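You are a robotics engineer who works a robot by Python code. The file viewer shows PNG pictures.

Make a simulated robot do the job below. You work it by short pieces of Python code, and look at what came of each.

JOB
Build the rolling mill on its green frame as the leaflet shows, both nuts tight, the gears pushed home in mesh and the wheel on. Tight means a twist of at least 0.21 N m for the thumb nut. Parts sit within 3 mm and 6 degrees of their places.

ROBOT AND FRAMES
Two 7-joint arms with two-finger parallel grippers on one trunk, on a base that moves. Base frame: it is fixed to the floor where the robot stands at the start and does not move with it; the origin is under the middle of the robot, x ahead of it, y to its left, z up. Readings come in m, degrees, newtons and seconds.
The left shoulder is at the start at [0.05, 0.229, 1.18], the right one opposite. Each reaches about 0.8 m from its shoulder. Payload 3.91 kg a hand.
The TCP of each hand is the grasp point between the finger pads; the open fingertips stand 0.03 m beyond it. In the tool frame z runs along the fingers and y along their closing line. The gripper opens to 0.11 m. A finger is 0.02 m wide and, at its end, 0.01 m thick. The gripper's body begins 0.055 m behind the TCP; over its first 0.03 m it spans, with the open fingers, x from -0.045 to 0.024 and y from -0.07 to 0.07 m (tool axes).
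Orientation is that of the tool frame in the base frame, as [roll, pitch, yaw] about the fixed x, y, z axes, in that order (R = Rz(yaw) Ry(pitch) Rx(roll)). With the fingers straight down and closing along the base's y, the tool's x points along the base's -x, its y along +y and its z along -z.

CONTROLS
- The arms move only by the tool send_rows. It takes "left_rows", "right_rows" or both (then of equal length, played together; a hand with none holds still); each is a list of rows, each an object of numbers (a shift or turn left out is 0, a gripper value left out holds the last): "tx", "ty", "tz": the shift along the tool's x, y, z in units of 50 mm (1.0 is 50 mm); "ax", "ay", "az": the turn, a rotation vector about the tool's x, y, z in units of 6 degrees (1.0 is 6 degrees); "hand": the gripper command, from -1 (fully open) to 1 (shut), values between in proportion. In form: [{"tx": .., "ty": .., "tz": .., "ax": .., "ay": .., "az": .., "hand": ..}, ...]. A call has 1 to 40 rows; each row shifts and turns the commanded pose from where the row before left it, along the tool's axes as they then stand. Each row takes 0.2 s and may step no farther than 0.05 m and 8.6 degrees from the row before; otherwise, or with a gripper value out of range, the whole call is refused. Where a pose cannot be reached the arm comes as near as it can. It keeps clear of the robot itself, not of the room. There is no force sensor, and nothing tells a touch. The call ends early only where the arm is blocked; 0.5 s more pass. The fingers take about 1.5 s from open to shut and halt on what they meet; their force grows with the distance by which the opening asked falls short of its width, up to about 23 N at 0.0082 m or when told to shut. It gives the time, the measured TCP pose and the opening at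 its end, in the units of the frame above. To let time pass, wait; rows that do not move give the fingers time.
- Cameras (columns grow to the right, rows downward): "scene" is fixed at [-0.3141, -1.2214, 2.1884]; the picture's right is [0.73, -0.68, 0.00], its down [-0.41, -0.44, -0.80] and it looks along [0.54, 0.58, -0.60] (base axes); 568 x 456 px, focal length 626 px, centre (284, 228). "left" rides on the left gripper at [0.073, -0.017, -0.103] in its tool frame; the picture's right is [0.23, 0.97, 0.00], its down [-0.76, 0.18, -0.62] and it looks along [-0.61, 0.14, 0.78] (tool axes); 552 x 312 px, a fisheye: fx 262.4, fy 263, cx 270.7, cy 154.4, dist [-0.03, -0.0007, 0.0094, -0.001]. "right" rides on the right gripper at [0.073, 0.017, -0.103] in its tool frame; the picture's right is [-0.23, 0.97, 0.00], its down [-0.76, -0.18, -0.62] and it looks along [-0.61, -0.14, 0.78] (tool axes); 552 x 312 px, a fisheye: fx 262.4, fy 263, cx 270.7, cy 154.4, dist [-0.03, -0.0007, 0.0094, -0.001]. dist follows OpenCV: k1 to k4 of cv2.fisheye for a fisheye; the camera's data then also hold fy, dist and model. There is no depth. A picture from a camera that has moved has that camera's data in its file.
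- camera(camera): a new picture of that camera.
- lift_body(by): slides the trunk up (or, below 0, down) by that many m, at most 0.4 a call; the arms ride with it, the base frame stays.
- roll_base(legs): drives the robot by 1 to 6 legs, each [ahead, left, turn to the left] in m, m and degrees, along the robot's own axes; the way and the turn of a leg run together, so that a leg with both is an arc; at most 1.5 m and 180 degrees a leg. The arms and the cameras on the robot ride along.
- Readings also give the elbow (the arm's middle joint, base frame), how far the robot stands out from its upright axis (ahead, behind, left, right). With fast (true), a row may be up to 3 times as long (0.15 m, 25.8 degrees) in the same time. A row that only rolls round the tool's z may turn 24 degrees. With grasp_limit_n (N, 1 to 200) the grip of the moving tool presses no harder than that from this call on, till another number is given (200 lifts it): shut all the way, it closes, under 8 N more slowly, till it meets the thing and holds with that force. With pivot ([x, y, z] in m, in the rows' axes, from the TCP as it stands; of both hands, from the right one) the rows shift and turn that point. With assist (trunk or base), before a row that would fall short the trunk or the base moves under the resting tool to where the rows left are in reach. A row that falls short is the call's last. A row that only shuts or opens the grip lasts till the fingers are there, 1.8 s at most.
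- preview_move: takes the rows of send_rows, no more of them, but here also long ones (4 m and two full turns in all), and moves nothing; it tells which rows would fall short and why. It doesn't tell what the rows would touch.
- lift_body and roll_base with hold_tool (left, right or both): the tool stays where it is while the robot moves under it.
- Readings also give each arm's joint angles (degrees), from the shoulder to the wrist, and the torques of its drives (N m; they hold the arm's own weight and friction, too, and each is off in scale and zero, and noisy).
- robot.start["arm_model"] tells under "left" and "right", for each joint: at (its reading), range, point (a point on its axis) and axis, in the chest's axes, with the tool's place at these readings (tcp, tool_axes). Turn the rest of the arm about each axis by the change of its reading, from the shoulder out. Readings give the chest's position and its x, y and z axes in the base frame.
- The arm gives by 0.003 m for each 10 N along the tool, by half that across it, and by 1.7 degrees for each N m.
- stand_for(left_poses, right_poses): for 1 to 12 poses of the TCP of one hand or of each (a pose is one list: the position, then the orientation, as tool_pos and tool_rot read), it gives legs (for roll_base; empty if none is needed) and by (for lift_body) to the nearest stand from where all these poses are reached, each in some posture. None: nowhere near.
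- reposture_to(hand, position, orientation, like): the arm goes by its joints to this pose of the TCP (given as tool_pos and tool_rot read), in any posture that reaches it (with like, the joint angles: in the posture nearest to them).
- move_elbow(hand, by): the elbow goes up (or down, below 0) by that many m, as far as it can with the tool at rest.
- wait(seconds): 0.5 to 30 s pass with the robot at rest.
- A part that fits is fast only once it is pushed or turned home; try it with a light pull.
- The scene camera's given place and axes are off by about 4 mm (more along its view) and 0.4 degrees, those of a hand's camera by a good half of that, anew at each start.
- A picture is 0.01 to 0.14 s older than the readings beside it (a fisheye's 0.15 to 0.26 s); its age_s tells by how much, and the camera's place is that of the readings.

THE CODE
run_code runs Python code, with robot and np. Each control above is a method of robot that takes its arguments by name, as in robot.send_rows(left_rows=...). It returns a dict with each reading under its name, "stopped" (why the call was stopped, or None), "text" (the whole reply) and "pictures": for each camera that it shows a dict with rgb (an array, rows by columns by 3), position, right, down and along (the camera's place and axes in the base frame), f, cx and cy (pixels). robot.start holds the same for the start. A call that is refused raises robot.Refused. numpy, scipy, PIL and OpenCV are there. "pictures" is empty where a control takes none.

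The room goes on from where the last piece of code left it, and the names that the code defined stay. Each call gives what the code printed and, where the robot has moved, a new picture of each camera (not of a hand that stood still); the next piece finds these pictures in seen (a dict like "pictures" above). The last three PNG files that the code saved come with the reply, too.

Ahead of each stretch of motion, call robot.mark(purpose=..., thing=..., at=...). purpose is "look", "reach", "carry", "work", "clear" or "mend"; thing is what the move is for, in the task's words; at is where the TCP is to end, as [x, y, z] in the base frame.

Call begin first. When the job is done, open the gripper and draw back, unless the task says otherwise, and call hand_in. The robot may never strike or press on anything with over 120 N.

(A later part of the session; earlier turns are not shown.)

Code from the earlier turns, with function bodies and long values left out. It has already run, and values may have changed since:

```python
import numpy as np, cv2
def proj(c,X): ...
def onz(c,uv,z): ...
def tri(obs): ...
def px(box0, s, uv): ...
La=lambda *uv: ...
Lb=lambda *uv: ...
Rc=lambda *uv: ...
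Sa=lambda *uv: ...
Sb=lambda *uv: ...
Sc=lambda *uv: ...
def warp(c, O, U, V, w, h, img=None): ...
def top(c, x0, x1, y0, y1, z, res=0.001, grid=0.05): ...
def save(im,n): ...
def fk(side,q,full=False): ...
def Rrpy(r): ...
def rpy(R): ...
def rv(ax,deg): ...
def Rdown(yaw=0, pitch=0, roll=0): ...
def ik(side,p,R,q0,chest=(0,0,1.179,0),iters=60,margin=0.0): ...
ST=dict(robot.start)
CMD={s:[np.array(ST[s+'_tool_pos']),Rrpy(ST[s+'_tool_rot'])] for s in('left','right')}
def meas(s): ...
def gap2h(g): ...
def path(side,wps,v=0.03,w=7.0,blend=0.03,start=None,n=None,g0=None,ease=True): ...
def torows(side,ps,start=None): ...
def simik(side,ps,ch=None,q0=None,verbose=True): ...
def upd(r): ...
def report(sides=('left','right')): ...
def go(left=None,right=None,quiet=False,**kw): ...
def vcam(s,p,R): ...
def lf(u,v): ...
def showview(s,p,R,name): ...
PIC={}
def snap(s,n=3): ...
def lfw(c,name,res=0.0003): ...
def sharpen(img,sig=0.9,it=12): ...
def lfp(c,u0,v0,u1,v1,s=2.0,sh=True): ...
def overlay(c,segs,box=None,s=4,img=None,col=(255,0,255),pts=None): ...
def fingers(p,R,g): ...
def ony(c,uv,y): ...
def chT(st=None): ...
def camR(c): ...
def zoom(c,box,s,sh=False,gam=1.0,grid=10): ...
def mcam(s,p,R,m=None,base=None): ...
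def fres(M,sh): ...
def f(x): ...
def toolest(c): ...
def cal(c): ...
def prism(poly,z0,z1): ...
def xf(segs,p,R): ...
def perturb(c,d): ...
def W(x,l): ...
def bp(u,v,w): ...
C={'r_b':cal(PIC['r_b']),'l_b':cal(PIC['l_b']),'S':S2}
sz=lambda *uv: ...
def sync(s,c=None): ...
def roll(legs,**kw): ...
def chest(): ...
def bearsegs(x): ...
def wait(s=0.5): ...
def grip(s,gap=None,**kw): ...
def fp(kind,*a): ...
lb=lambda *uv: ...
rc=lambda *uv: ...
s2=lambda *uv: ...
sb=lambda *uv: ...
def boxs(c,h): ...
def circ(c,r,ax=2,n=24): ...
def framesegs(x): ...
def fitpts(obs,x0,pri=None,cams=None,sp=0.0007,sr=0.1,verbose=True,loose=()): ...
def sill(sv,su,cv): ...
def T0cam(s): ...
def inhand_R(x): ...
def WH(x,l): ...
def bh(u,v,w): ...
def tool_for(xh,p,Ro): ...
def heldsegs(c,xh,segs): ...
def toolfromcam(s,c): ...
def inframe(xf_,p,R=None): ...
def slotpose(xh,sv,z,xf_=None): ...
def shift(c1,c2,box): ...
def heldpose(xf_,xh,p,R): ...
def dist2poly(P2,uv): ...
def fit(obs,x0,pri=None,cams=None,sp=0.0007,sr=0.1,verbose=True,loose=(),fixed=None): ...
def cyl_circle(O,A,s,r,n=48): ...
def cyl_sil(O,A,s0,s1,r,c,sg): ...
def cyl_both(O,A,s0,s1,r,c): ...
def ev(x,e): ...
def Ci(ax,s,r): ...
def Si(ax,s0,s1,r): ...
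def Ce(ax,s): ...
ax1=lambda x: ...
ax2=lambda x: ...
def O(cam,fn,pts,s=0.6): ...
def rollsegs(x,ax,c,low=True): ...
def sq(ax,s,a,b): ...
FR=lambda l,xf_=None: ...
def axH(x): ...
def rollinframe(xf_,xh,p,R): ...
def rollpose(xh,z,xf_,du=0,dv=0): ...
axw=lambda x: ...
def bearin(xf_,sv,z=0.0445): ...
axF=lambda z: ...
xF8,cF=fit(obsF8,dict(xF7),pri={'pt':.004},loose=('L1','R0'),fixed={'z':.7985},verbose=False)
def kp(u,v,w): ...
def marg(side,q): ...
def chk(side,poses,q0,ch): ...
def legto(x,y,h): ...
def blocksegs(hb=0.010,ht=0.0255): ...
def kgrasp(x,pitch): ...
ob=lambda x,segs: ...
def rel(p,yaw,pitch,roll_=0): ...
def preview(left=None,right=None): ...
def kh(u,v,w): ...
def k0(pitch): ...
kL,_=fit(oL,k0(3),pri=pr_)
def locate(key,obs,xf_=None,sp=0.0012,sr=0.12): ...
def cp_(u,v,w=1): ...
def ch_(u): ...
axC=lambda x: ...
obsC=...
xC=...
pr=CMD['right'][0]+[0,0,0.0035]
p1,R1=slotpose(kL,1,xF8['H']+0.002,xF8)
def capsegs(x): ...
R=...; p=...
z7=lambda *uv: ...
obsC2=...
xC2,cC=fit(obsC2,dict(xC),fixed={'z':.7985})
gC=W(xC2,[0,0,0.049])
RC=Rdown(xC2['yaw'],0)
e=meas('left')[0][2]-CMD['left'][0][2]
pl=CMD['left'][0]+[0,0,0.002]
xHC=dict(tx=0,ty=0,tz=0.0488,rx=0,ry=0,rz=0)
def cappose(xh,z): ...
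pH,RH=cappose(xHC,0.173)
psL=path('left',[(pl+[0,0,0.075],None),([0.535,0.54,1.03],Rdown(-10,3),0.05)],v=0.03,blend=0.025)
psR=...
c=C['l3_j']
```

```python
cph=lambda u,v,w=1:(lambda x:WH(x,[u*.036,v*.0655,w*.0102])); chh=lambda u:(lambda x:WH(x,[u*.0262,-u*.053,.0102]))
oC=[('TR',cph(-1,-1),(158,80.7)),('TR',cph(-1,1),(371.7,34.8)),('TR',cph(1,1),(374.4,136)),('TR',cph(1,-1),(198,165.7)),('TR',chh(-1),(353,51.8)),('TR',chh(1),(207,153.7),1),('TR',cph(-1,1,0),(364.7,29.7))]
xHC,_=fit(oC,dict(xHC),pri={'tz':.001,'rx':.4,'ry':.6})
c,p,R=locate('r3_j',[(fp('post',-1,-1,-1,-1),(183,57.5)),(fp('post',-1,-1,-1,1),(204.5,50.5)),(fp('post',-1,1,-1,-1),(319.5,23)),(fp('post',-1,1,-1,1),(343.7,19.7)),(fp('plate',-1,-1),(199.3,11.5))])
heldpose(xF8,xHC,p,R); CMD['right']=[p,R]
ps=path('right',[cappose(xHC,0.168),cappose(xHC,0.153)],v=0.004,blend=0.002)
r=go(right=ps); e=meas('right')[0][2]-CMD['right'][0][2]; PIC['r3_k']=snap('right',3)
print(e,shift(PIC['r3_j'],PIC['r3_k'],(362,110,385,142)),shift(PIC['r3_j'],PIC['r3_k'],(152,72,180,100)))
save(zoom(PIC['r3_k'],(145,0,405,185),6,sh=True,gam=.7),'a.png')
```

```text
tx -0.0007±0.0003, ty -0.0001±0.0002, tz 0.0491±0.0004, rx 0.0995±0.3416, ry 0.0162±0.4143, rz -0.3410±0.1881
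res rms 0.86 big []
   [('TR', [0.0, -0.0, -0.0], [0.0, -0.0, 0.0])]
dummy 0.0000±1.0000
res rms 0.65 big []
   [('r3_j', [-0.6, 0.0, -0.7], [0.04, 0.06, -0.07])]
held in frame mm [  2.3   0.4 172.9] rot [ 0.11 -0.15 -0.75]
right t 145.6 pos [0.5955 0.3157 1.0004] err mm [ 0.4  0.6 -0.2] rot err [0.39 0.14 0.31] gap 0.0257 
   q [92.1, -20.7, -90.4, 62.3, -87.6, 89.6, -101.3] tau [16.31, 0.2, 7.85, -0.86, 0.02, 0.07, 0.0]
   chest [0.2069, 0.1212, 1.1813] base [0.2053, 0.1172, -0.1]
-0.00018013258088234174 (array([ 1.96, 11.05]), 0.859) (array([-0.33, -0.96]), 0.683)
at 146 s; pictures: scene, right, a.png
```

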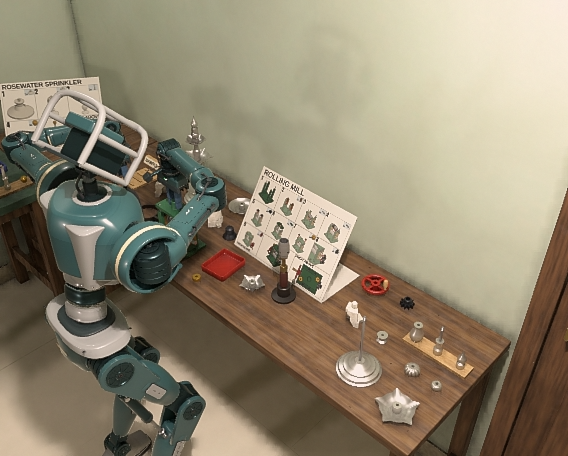

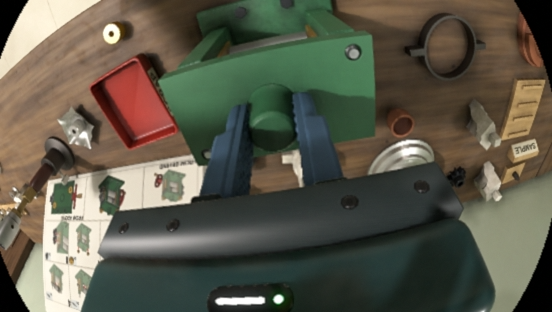

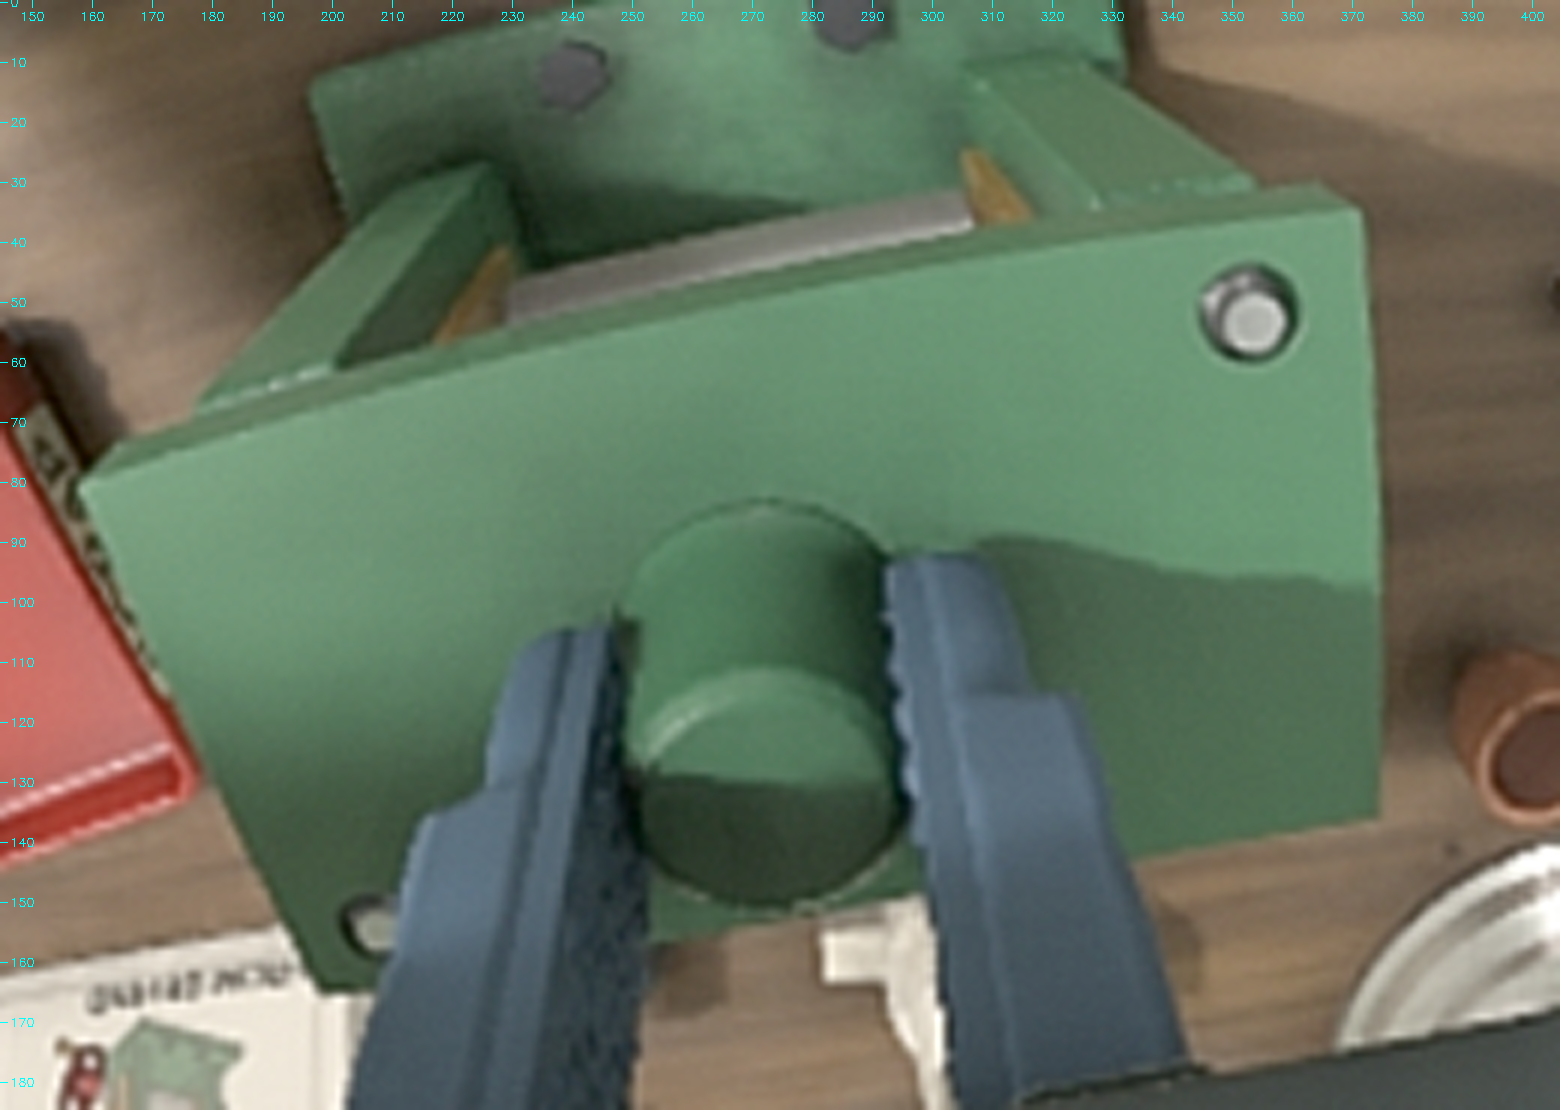

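```python
r=go(right=path('right',[cappose(xHC,0.134)],v=0.005)); PIC['r3_l']=snap('right',4); heldpose(xF8,xHC,*toolest(PIC['r3_l'])); PIC['l3_l']=snap('left',4)
save(np.vstack([np.hstack([zoom(PIC['r_k'],(82,20,127,65),14,sh=True),zoom(PIC['r3_g'],(87,0,132,45),14,sh=True),zoom(PIC['l3_j'],(8,30,53,75),14,sh=True)]),np.hstack([zoom(PIC['l3_c'],(448,200,493,245),14,sh=True),zoom(PIC['r3_k'],(92,10,137,55),14,sh=True),zoom(PIC['l3_b'],(438,175,483,220),14,sh=True)])]),'a.png')
save(zoom(PIC['l3_l'],(10,60,160,170),10,sh=True,gam=.8),'b.png')
```

```text
right t 147.0 pos [0.5969 0.3135 0.9851] err mm [ 1.8 -1.6  3.5] rot err [-0.01  0.12  0.31] gap 0.0257 
   q [90.5, -21.0, -91.9, 61.8, -88.5, 88.4, -101.4] tau [13.93, -0.17, 6.08, 0.65, 0.03, -0.52, 0.12]
   chest [0.2065, 0.1207, 1.1815] base [0.2053, 0.1171, -0.1]
held in frame mm [  2.1  -0.9 137. ] rot [0.03 0.14 0.31]
at 147 s; pictures: scene, right, a.png, b.png
```

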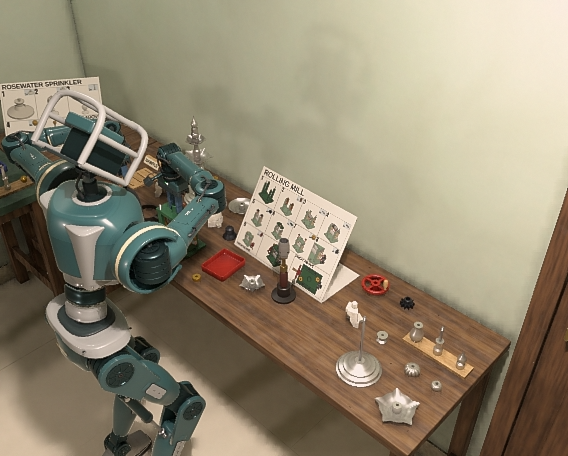

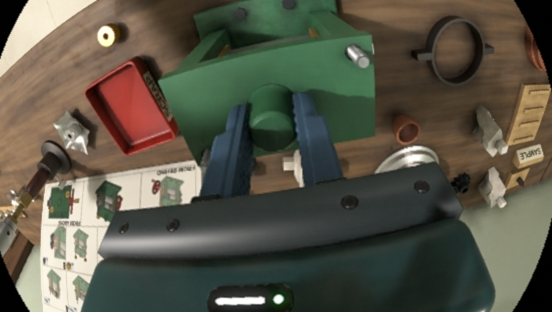

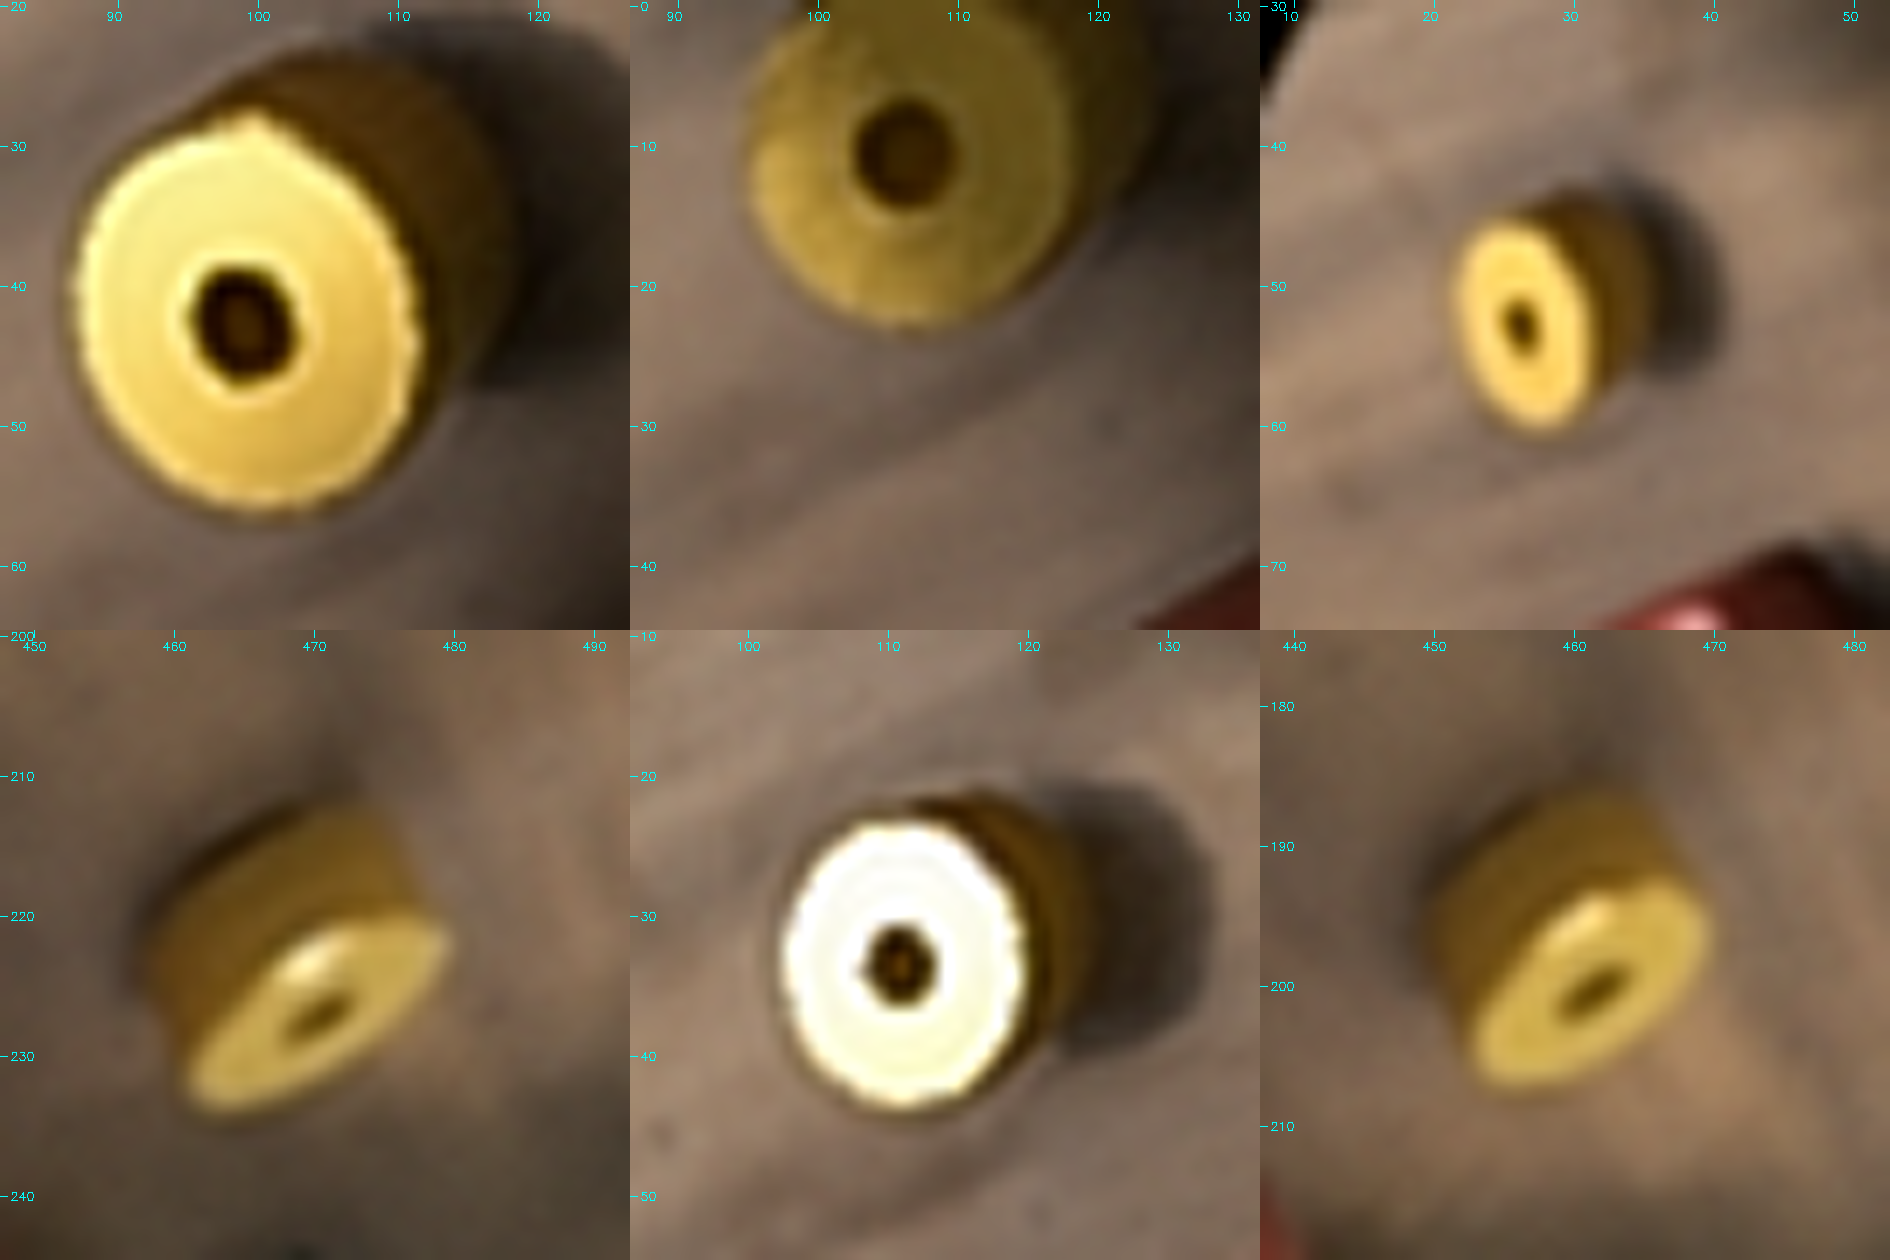

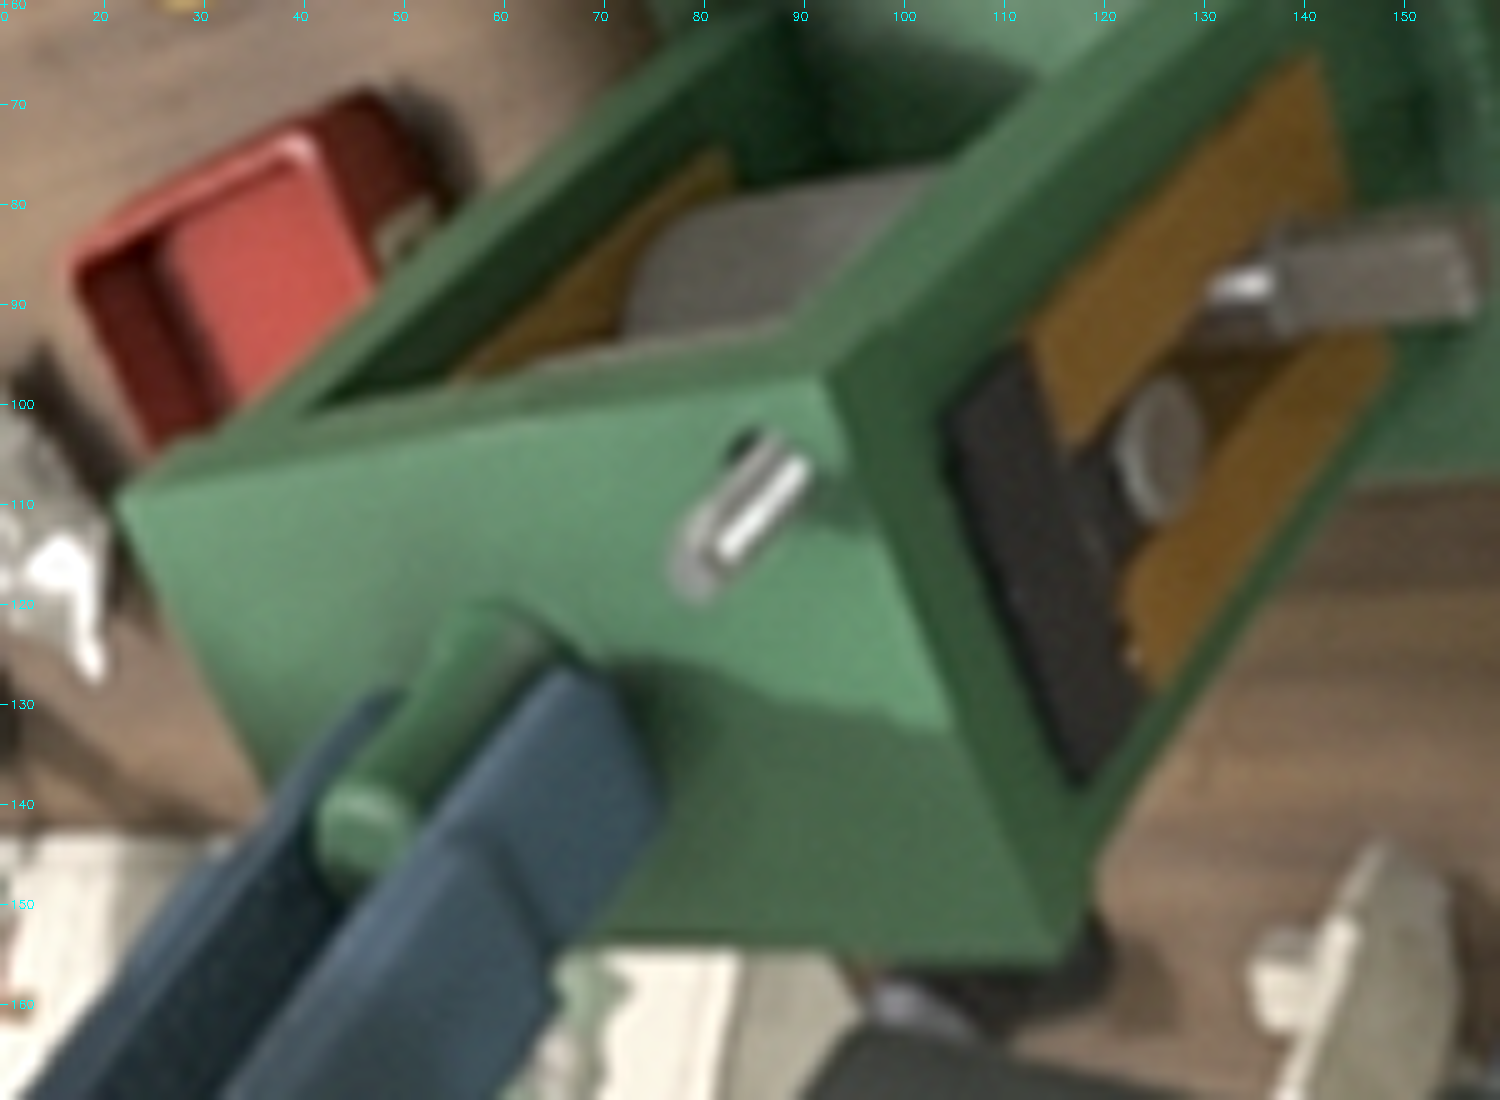

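```python
for k in('r_k','r3_g','l3_c','r3_k','l3_b'): C[k]=cal(PIC[k])
axN=lambda x:(W(x,[0,0,0]),np.array([0,0,1.]))
obsN=[('r_k',Ce(axN,'nh'),(99,42.8)),('r3_g',Ce(axN,'nh'),(106.2,10.5)),('l3_j',Ce(axN,'nh'),(26.3,52.8)),('l3_c',Ce(axN,'nh'),(470.3,227.2)),('r3_k',Ce(axN,'nh'),(110.8,33.5)),('l3_b',Ce(axN,'nh'),(461.3,200.4))]
obsN+=O('r_k',Si(axN,0,'nh','nr'),[(94,28),(114.5,47)])+O('r_k',Ci(axN,0,'nr'),[(113,25.5),(118.3,34)])+O('r_k',Ci(axN,'nh-.0005','nr'),[(86.3,41),(100,56.7)])+O('r_k',Ci(axN,'nh','ni'),[(95.1,42.5),(102.9,43),(98.7,38.5),(99.3,47.1)])
obsN+=O('l3_c',Si(axN,0,'nh','nr'),[(458.8,227),(477,216.5)])+O('l3_c',Ci(axN,0,'nr'),[(464,215)],1)+O('l3_b',Si(axN,0,'nh','nr'),[(450.3,200),(467.3,190)])
xN,cN=fit(obsN,dict(x=.528,y=.121,z=.7985,yaw=0,nh=.014,nr=.014,ni=.004),fixed={'z':.7985,'yaw':0})
SR=FR([xF8['U'],-xF8['V'],0],xF8); SL=FR([-xF8['U'],xF8['V'],0],xF8); print(SR,SL)
q0=ST['right_joint angles']
print(chk('right',[([xN['x'],xN['y'],z],Rdown(y,0)) for z,y in((.88,45),(.83,45))],q0,chest()))
print(chk('right',[([SR[0],SR[1],z],Rdown(y,0)) for z,y in((1.02,45),(.98,55),(.98,0),(.98,-90),(.98,-180),(.98,-270))],q0,chest()))
```

```text
x 0.5295±0.0005, y 0.1236±0.0008, nh 0.0157±0.0006, nr 0.0137±0.0003, ni 0.0042±0.0003
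res rms 0.6 big []
   [('l3_b', [0.5, -0.2, -0.5], [-0.08, -0.03, -0.05]), ('l3_c', [0.3, -0.2, -0.6], [-0.08, -0.01, -0.04]), ('l3_j', [-0.0, 0.0, -0.1], [0.02, 0.0, -0.0]), ('r3_g', [-0.1, -0.2, 0.1], [-0.02, 0.01, -0.01]), ('r3_k', [-0.0, -0.1, 0.1], [-0.02, 0.0, -0.0]), ('r_k', [-0.7, 0.9, -0.7], [0.1, 0.05, -0.02])]
[0.62507737 0.26399791 0.7985    ] [0.56645276 0.36584017 0.7985    ]
[([84.0, 14.0, -105.0, 112.0, -102.0, 77.0, -125.0], np.float64(0.0), 32), ([79.0, 13.0, -110.0, 107.0, -108.0, 73.0, -126.0], np.float64(0.0), 36)]
[([94.0, -11.0, -89.0, 69.0, -87.0, 92.0, -145.0], np.float64(0.0), 12), ([90.0, -11.0, -92.0, 69.0, -90.0, 88.0, -154.0], np.float64(0.0), 12), ([90.0, -11.0, -92.0, 69.0, -90.0, 88.0, -99.0], np.float64(0.0), 12), ([90.0, -11.0, -92.0, 69.0, -89.0, 88.0, -9.0], np.float64(0.0), 12), ([90.0, -11.0, -92.0, 69.0, -89.0, 88.0, 81.0], np.float64(0.0), 12), ([91.0, -11.0, -93.0, 69.0, -88.0, 87.0, 171.0], np.float64(0.0), 1)]
at 147 s; pictures: none, as the robot has not moved
```

```python
robot.mark(purpose='clear',thing='cap',at=(CMD['right'][0]+[0,0,0.045]).round(4).tolist())
pr=CMD['right'][0]+[0,0,0.003]
r=go(right=path('right',[(pr,None,0.044)],n=3),quiet=True)
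gN=W(xN,[0,0,0.0335]); RN=Rdown(12,0)
robot.mark(purpose='reach',thing='first thumb nut',at=gN.round(4).tolist())
ps=path('right',[(pr+[0,0,0.045],None),([0.545,0.16,1.01],RN),(gN+[0,0,0.09],RN),(gN+[0,0,0.04],RN,0.044)],v=0.03,blend=0.03)
simik('right',ps); pv=preview(right=ps)
r=go(right=ps); wait(); PIC['r4_a']=snap('right',4); c=C['r4_a']=cal(PIC['r4_a']); PIC['l4_a']=snap('left',4)
def nutsegs(O_,A,c,x=None):
    x=xN if x is None else x
    return cyl_both(O_,A,0,x['nh'],x['nr'],c)+[cyl_circle(O_,A,x['nh'],x['ni'])]
save(np.hstack([zoom(c,(235,40,305,110),12,sh=True,gam=.8),overlay(c,nutsegs(*axN(xN),c),(235,40,305,110),12)]),'a.png')
```

```text
right ik end [  80.   15. -103.  111. -105.   79.  -93.] worst 0.0 0.0 min margin 2.2
every row is in reach
right t 151.2 pos [0.5307 0.1226 0.8734] err mm [ 1.2 -1.   1.4] rot err [-0.22  0.06  0.1 ] gap 0.044 
   q [80.1, 14.9, -103.0, 110.9, -104.6, 79.2, -93.7] tau [11.75, -0.96, 5.78, 1.68, -0.05, -0.03, 0.09]
   chest [0.2064, 0.1209, 1.1814] base [0.2053, 0.1172, -0.1]
at 152 s; pictures: scene, right, a.png
```

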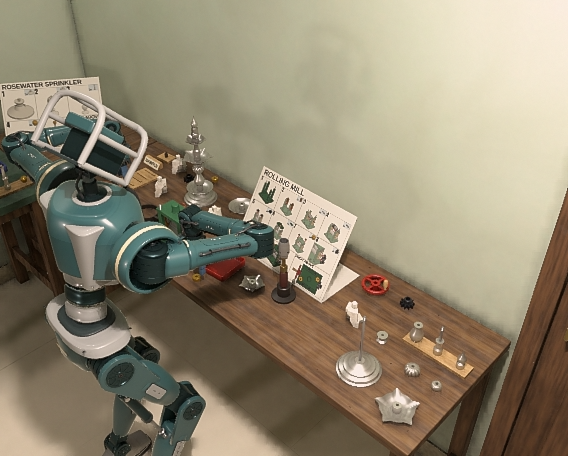

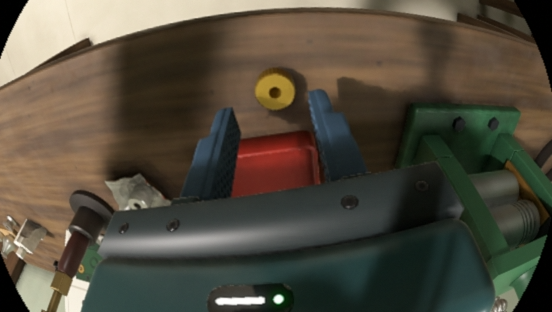

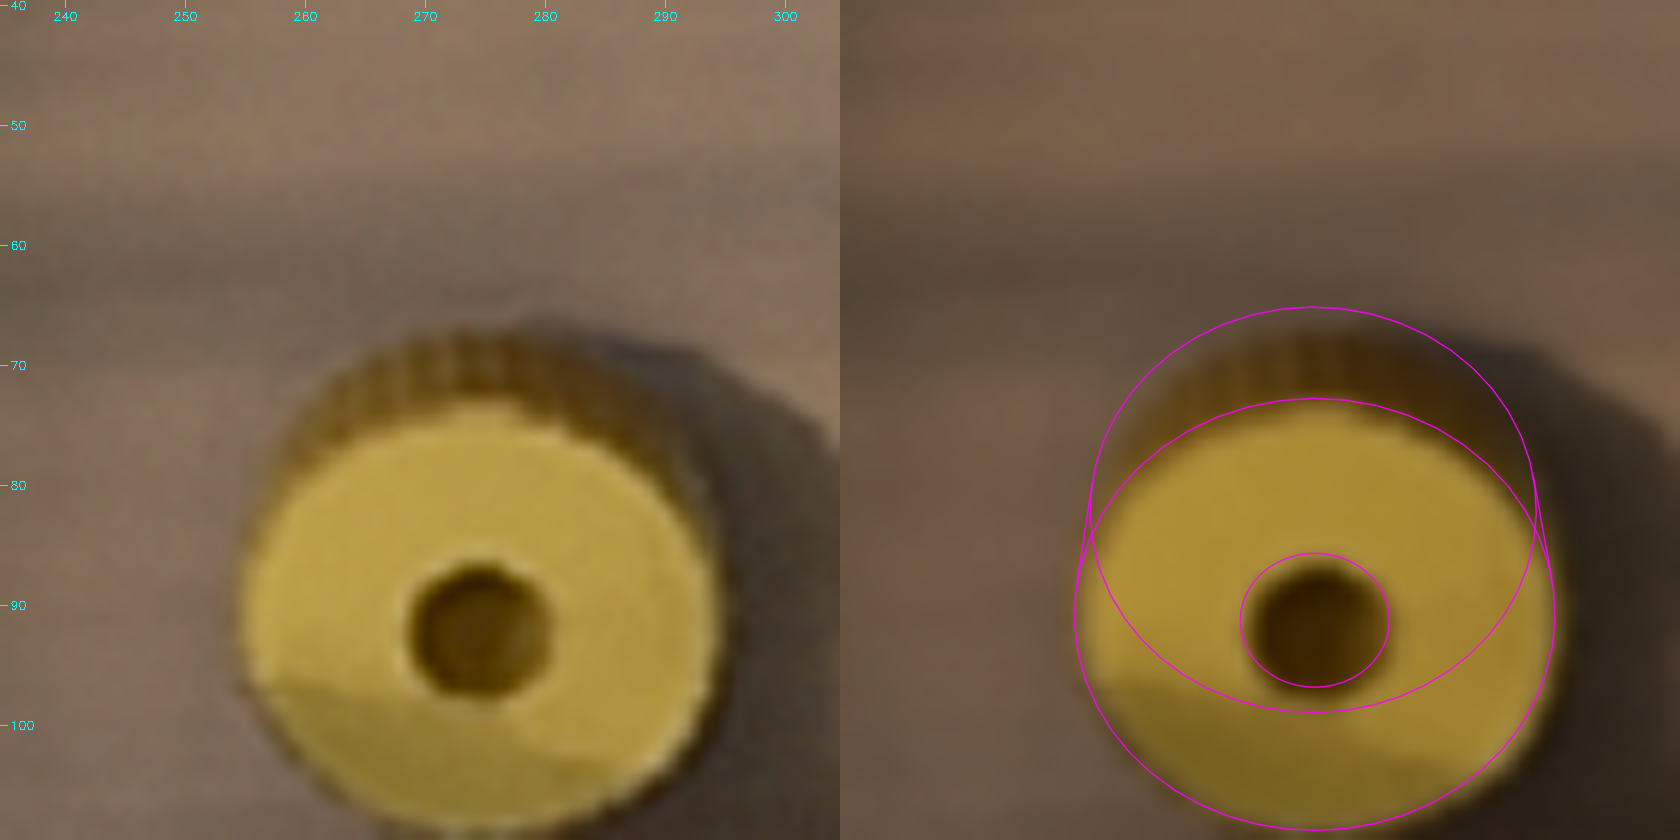

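```python
obsN2=obsN+[('r4_a',Ce(axN,'nh'),(274.7,92.2),.3)]+O('r4_a',Ci(axN,'nh-.0005','nr'),[(254.3,92),(295.3,91)])+O('r4_a',Ci(axN,'nh','ni'),[(268.4,92.3),(281,92),(274.7,86.3),(274.7,98)])+O('r4_a',Ci(axN,'.0008','nr'),[(274,66.8)])
xN2,cN=fit(obsN2,dict(xN),fixed={'z':.7985,'yaw':0}); CMD['right']=list(toolfromcam('right',cN['r4_a']))
gN=W(xN2,[0,0,0.0335])
r=go(right=path('right',[(gN+[0,0,0.018],RN,0.040),(gN,RN,0.038)],v=0.014,blend=0.01),quiet=True)
r=grip('right'); PIC['r4_b']=snap('right',3)
if abs(ST['right_finger_gap']-0.027)<0.003:
    robot.mark(purpose='carry',thing='first thumb nut onto the far-right stud',at=[round(SR[0],4),round(SR[1],4),0.99])
    sync('right',PIC['r4_b']); RS=Rdown(62,0); pH=np.array([SR[0],SR[1],0.7985+0.165+0.033+0.0335])
    ps=path('right',[(CMD['right'][0]+[0,0,0.10],None),([0.575,0.19,1.035],Rdown(42,0)),(pH+[0,0,0.004],RS),(pH,RS)],v=0.03,blend=0.04)
    simik('right',ps); pv=preview(right=ps)
    r=go(right=ps); wait(); PIC['r4_c']=snap('right',5); c=C['r4_c']=cal(PIC['r4_c']); PIC['l4_c']=snap('left',5)
    capF=xf(capsegs(xC2),FR([0,0,.1365],xF8),rv([0,0,1],xF8['yaw']))
    save(np.hstack([zoom(c,(215,30,395,190),5,sh=True,gam=.8),overlay(c,framesegs(xF8)+capF,(215,30,395,190),5)]),'a.png')
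```

```text
x 0.5297±0.0004, y 0.1238±0.0005, nh 0.0156±0.0006, nr 0.0138±0.0002, ni 0.0043±0.0002
res rms 0.57 big []
   [('l3_b', [0.5, -0.2, -0.5], [-0.08, -0.03, -0.06]), ('l3_c', [0.4, -0.2, -0.6], [-0.08, -0.02, -0.05]), ('l3_j', [0.0, 0.1, -0.1], [0.02, 0.0, 0.0]), ('r3_g', [-0.0, -0.1, 0.1], [-0.02, 0.0, -0.0]), ('r3_k', [0.0, -0.1, 0.1], [-0.01, -0.0, 0.0]), ('r4_a', [-0.4, -0.2, -0.2], [-0.01, 0.03, -0.01]), ('r_k', [-0.5, 1.1, -0.7], [0.11, 0.04, -0.01])]
right t 153.9 pos [0.5304 0.1238 0.831 ] err mm [ 0.7  0.  -1. ] rot err [ 0.14 -0.17  0.2 ] gap 0.0267 
   q [76.1, 13.9, -106.5, 107.6, -109.6, 75.6, -94.2] tau [12.42, -0.55, 5.88, 1.66, -0.06, 0.01, 0.07]
   chest [0.2064, 0.121, 1.1813] base [0.2053, 0.1172, -0.1]
right ik end [  94.  -11.  -88.   69.  -86.   93. -162.] worst 0.0 0.0 min margin 10.4
every row is in reach
right t 156.9 pos [0.6256 0.2642 1.0318] err mm [0.5 0.2 1.8] rot err [-0.31  0.05 -0.5 ] gap 0.0267 
   q [94.4, -11.7, -87.8, 68.3, -86.5, 93.0, -161.4] tau [14.29, 1.71, 5.87, -0.42, -0.07, -0.14, 0.11]
   chest [0.2065, 0.1209, 1.1813] base [0.2053, 0.1172, -0.1]
at 157 s; pictures: scene, right, a.png
```

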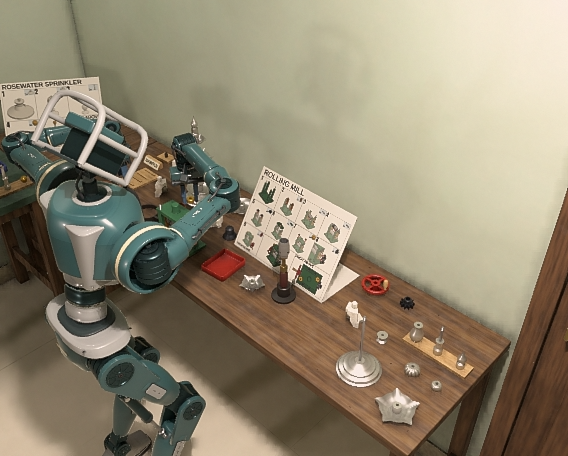

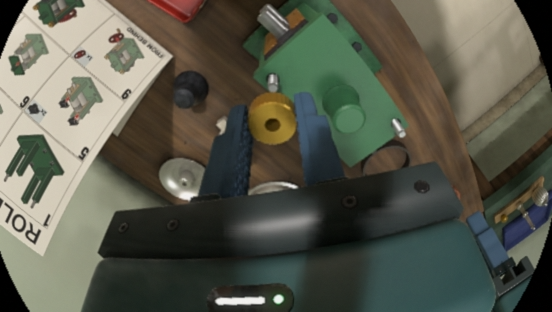

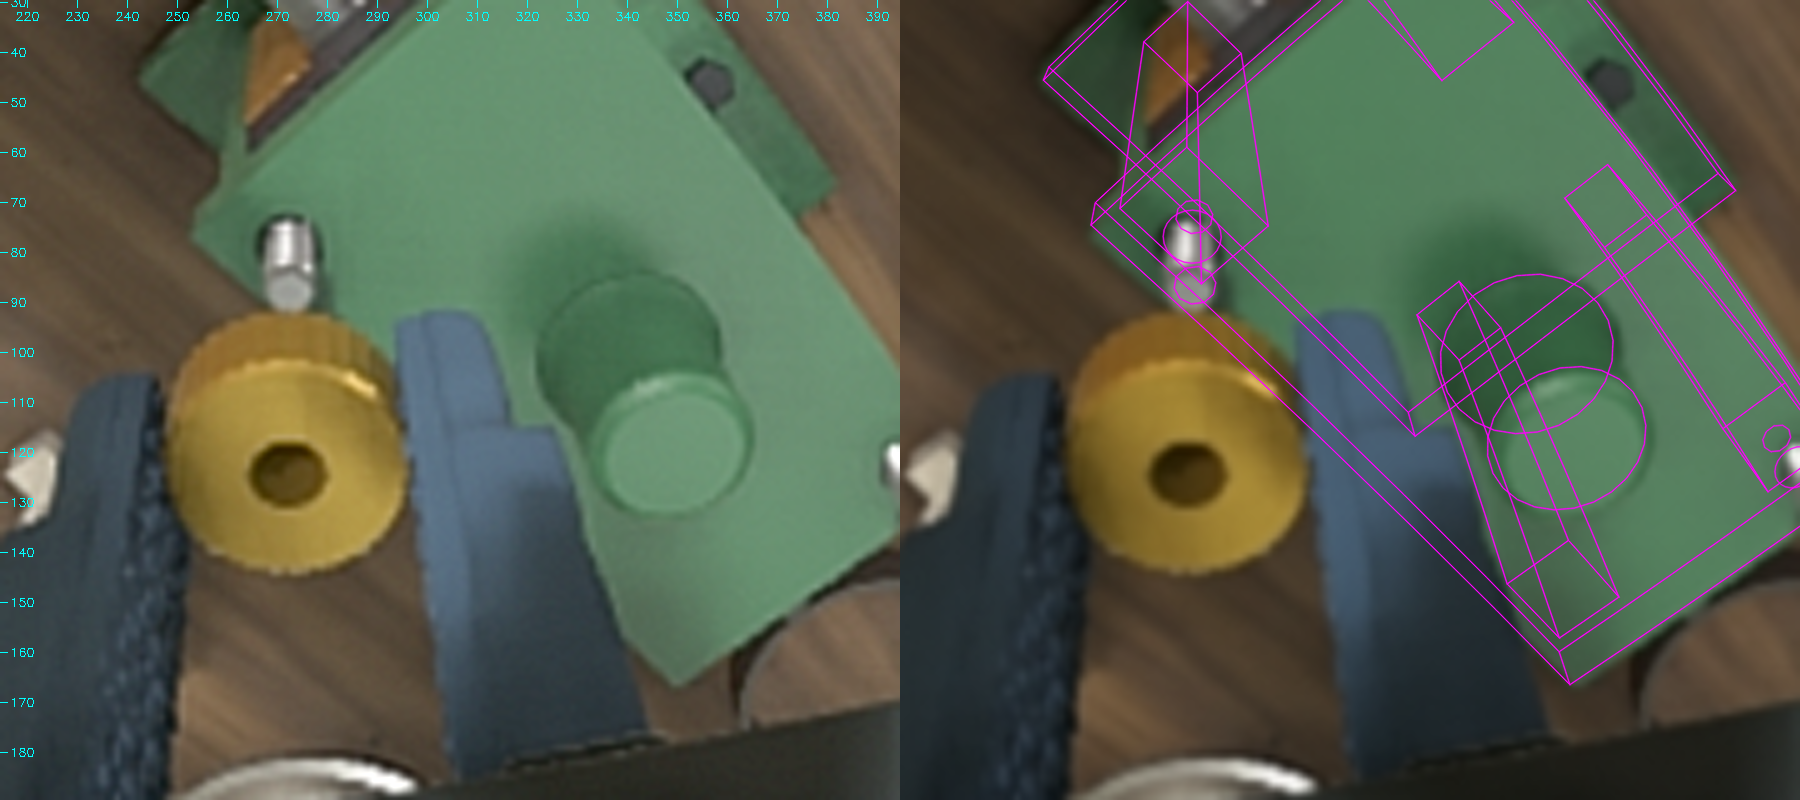

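```python
save(np.hstack([zoom(c,(240,65,305,150),12,sh=True,gam=.8),zoom(c,(375,100,430,185),12,sh=True,gam=.8)]),'a.png')
save(zoom(PIC['l4_c'],(0,60,150,200),8,sh=True,gam=.8),'b.png')
```

```text
at 157 s; pictures: a.png, b.png
```

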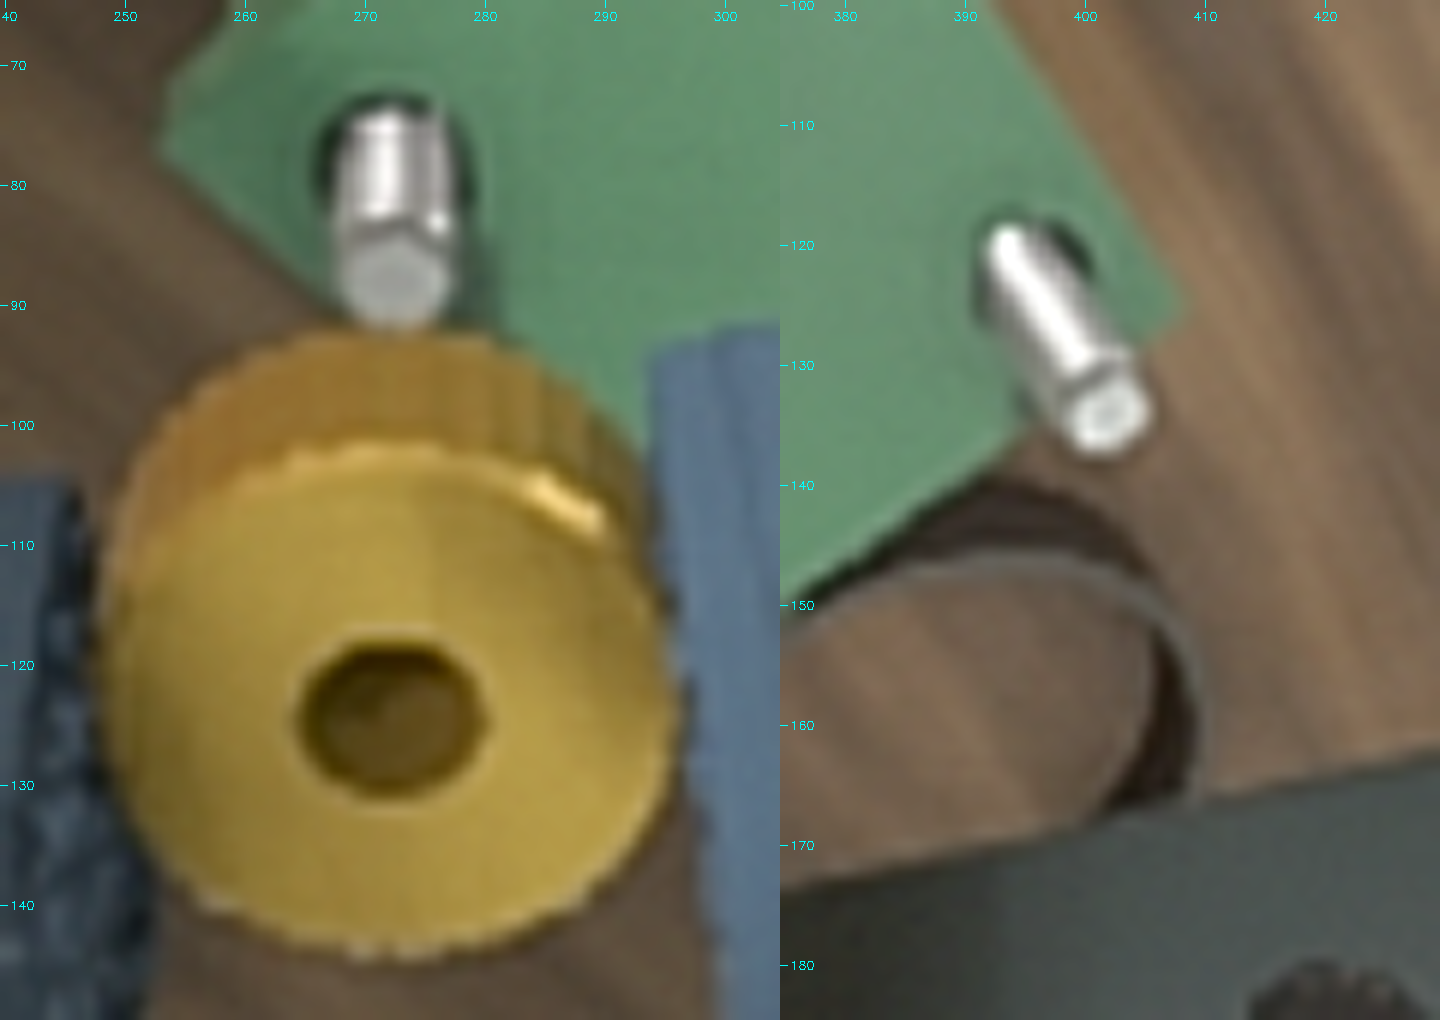

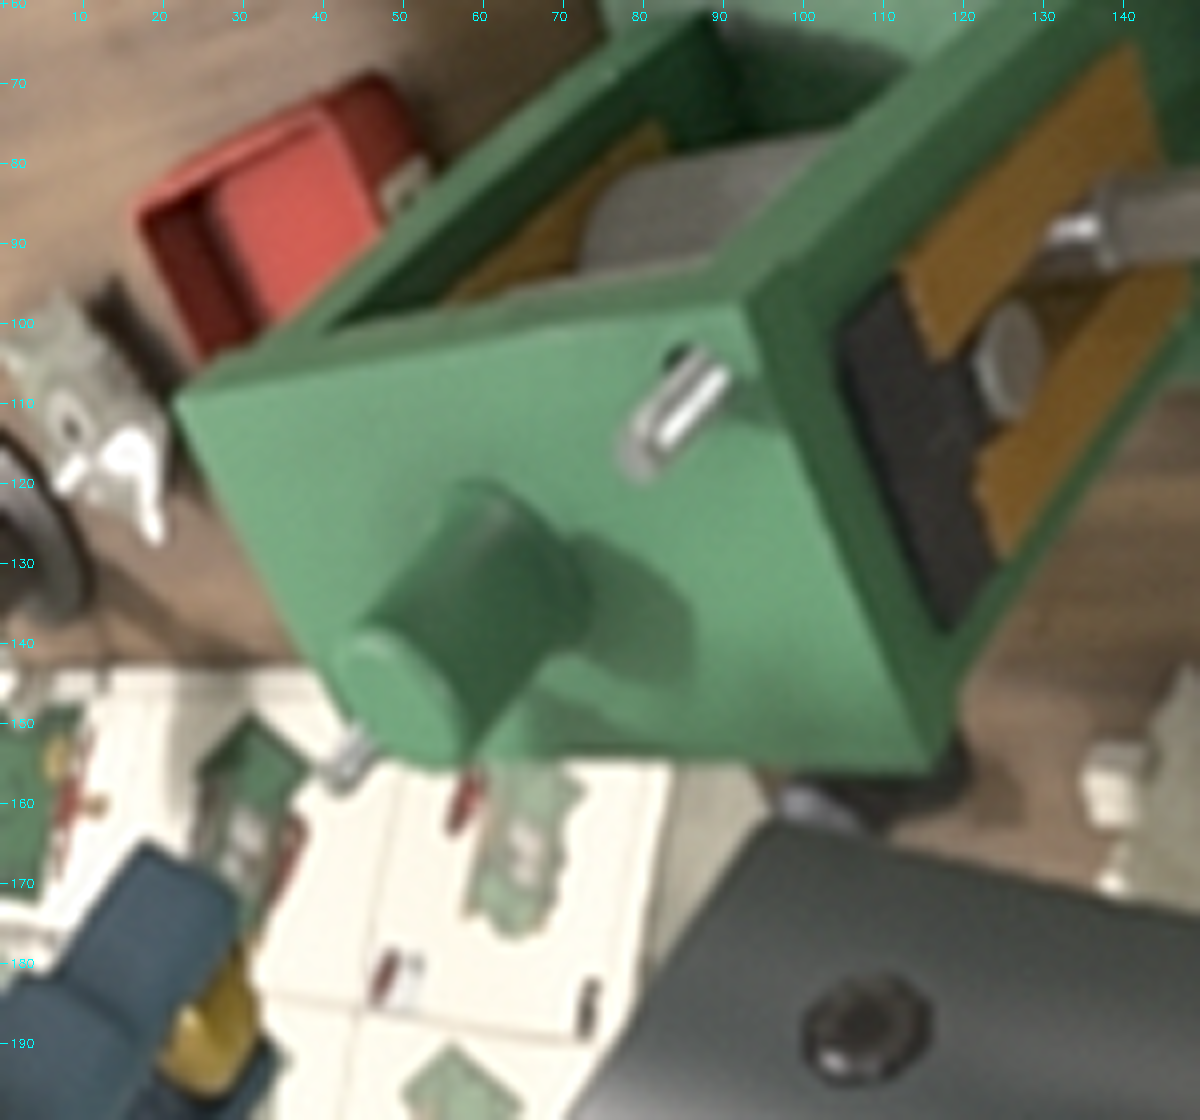

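```python
axNH=lambda x:(np.array([x['tx'],x['ty'],x['tz']]),np.array([0,0,-1.]))
oN=[('TR',Ce(axNH,'nh'),(272.2,124.6),.3)]+O('TR',Ci(axNH,'nh-.001','nr'),[(272,144.2),(247.7,121),(296.3,123)])+O('TR',Ci(axNH,'.001','nr'),[(272,91.8),(256,99),(288,97)])
nH,_=fit(oN,dict(tx=0,ty=0,tz=.0335,nh=.0156,nr=.0138),pri={'tz':.0008,'nh':.0006,'nr':.0003})
c,p,R=locate('r4_c',[(fp('stud',1),(272.5,88),.3),(fp('stud',-1),(401.8,134),.4),(fp('plate',1,-1),(242,45.3),.8),(fp('plate',-1,1),(382,66.5),.8)])
nb=lambda p,R,h=None:p+R@np.array([(h or nH)['tx'],(h or nH)['ty'],(h or nH)['tz']])
print('nut bottom - stud top mm',((nb(p,R)-(SR+[0,0,xF8['Hs']]))*1000).round(1),'tilt',np.degrees(R[:2,2]).round(2))
CMD['right']=[p,R]
def nutpose(S,z,yaw,h): 
    R=Rdown(yaw,0); return S+[0,0,z]-R@np.array([h['tx'],h['ty'],h['tz']]),R
ps=path('right',[nutpose(SR,0.185,62,nH),nutpose(SR,0.169,62,nH)],v=0.009,blend=0.005,ease=False)
ps+=path('right',[nutpose(SR,0.160,62,nH)],v=0.003,start=ps[-1][:2],ease=False)
r=go(right=ps); wait(); PIC['r4_d']=snap('right',4); PIC['l4_d']=snap('left',4)
print('nut bottom z in frame',nb(*toolest(PIC['r4_d']))[2]-.7985)
save(np.hstack([zoom(PIC['r4_d'],(230,70,320,160),10,sh=True,gam=.8),zoom(PIC['l4_d'],(10,125,100,215),10,sh=True,gam=.8)]),'a.png')
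```

```text
tx -0.0014±0.0005, ty -0.0006±0.0002, tz 0.0337±0.0008, nh 0.0152±0.0005, nr 0.0137±0.0002
res rms 0.78 big []
   [('TR', [-0.0, 0.0, -0.0], [0.0, 0.0, 0.0])]
dummy 0.0000±1.0000
res rms 1.05 big []
   [('r4_c', [-0.5, 0.3, -1.9], [0.08, 0.02, -0.18])]
nut bottom - stud top mm [ 1.2  0.9 32.4] tilt [ 0.   -0.15]
right t 159.2 pos [0.6253 0.2637 0.9936] err mm [1.4 0.6 1.4] rot err [0.23 0.44 0.  ] gap 0.0267 
   q [90.7, -11.2, -90.5, 69.1, -88.7, 89.4, -161.8] tau [13.67, 0.51, 4.94, -0.53, 0.01, 0.76, -0.04]
   chest [0.2067, 0.1213, 1.1813] base [0.2054, 0.1172, -0.1]
nut bottom z in frame 0.16114890167142426
at 160 s; pictures: scene, right, a.png
```

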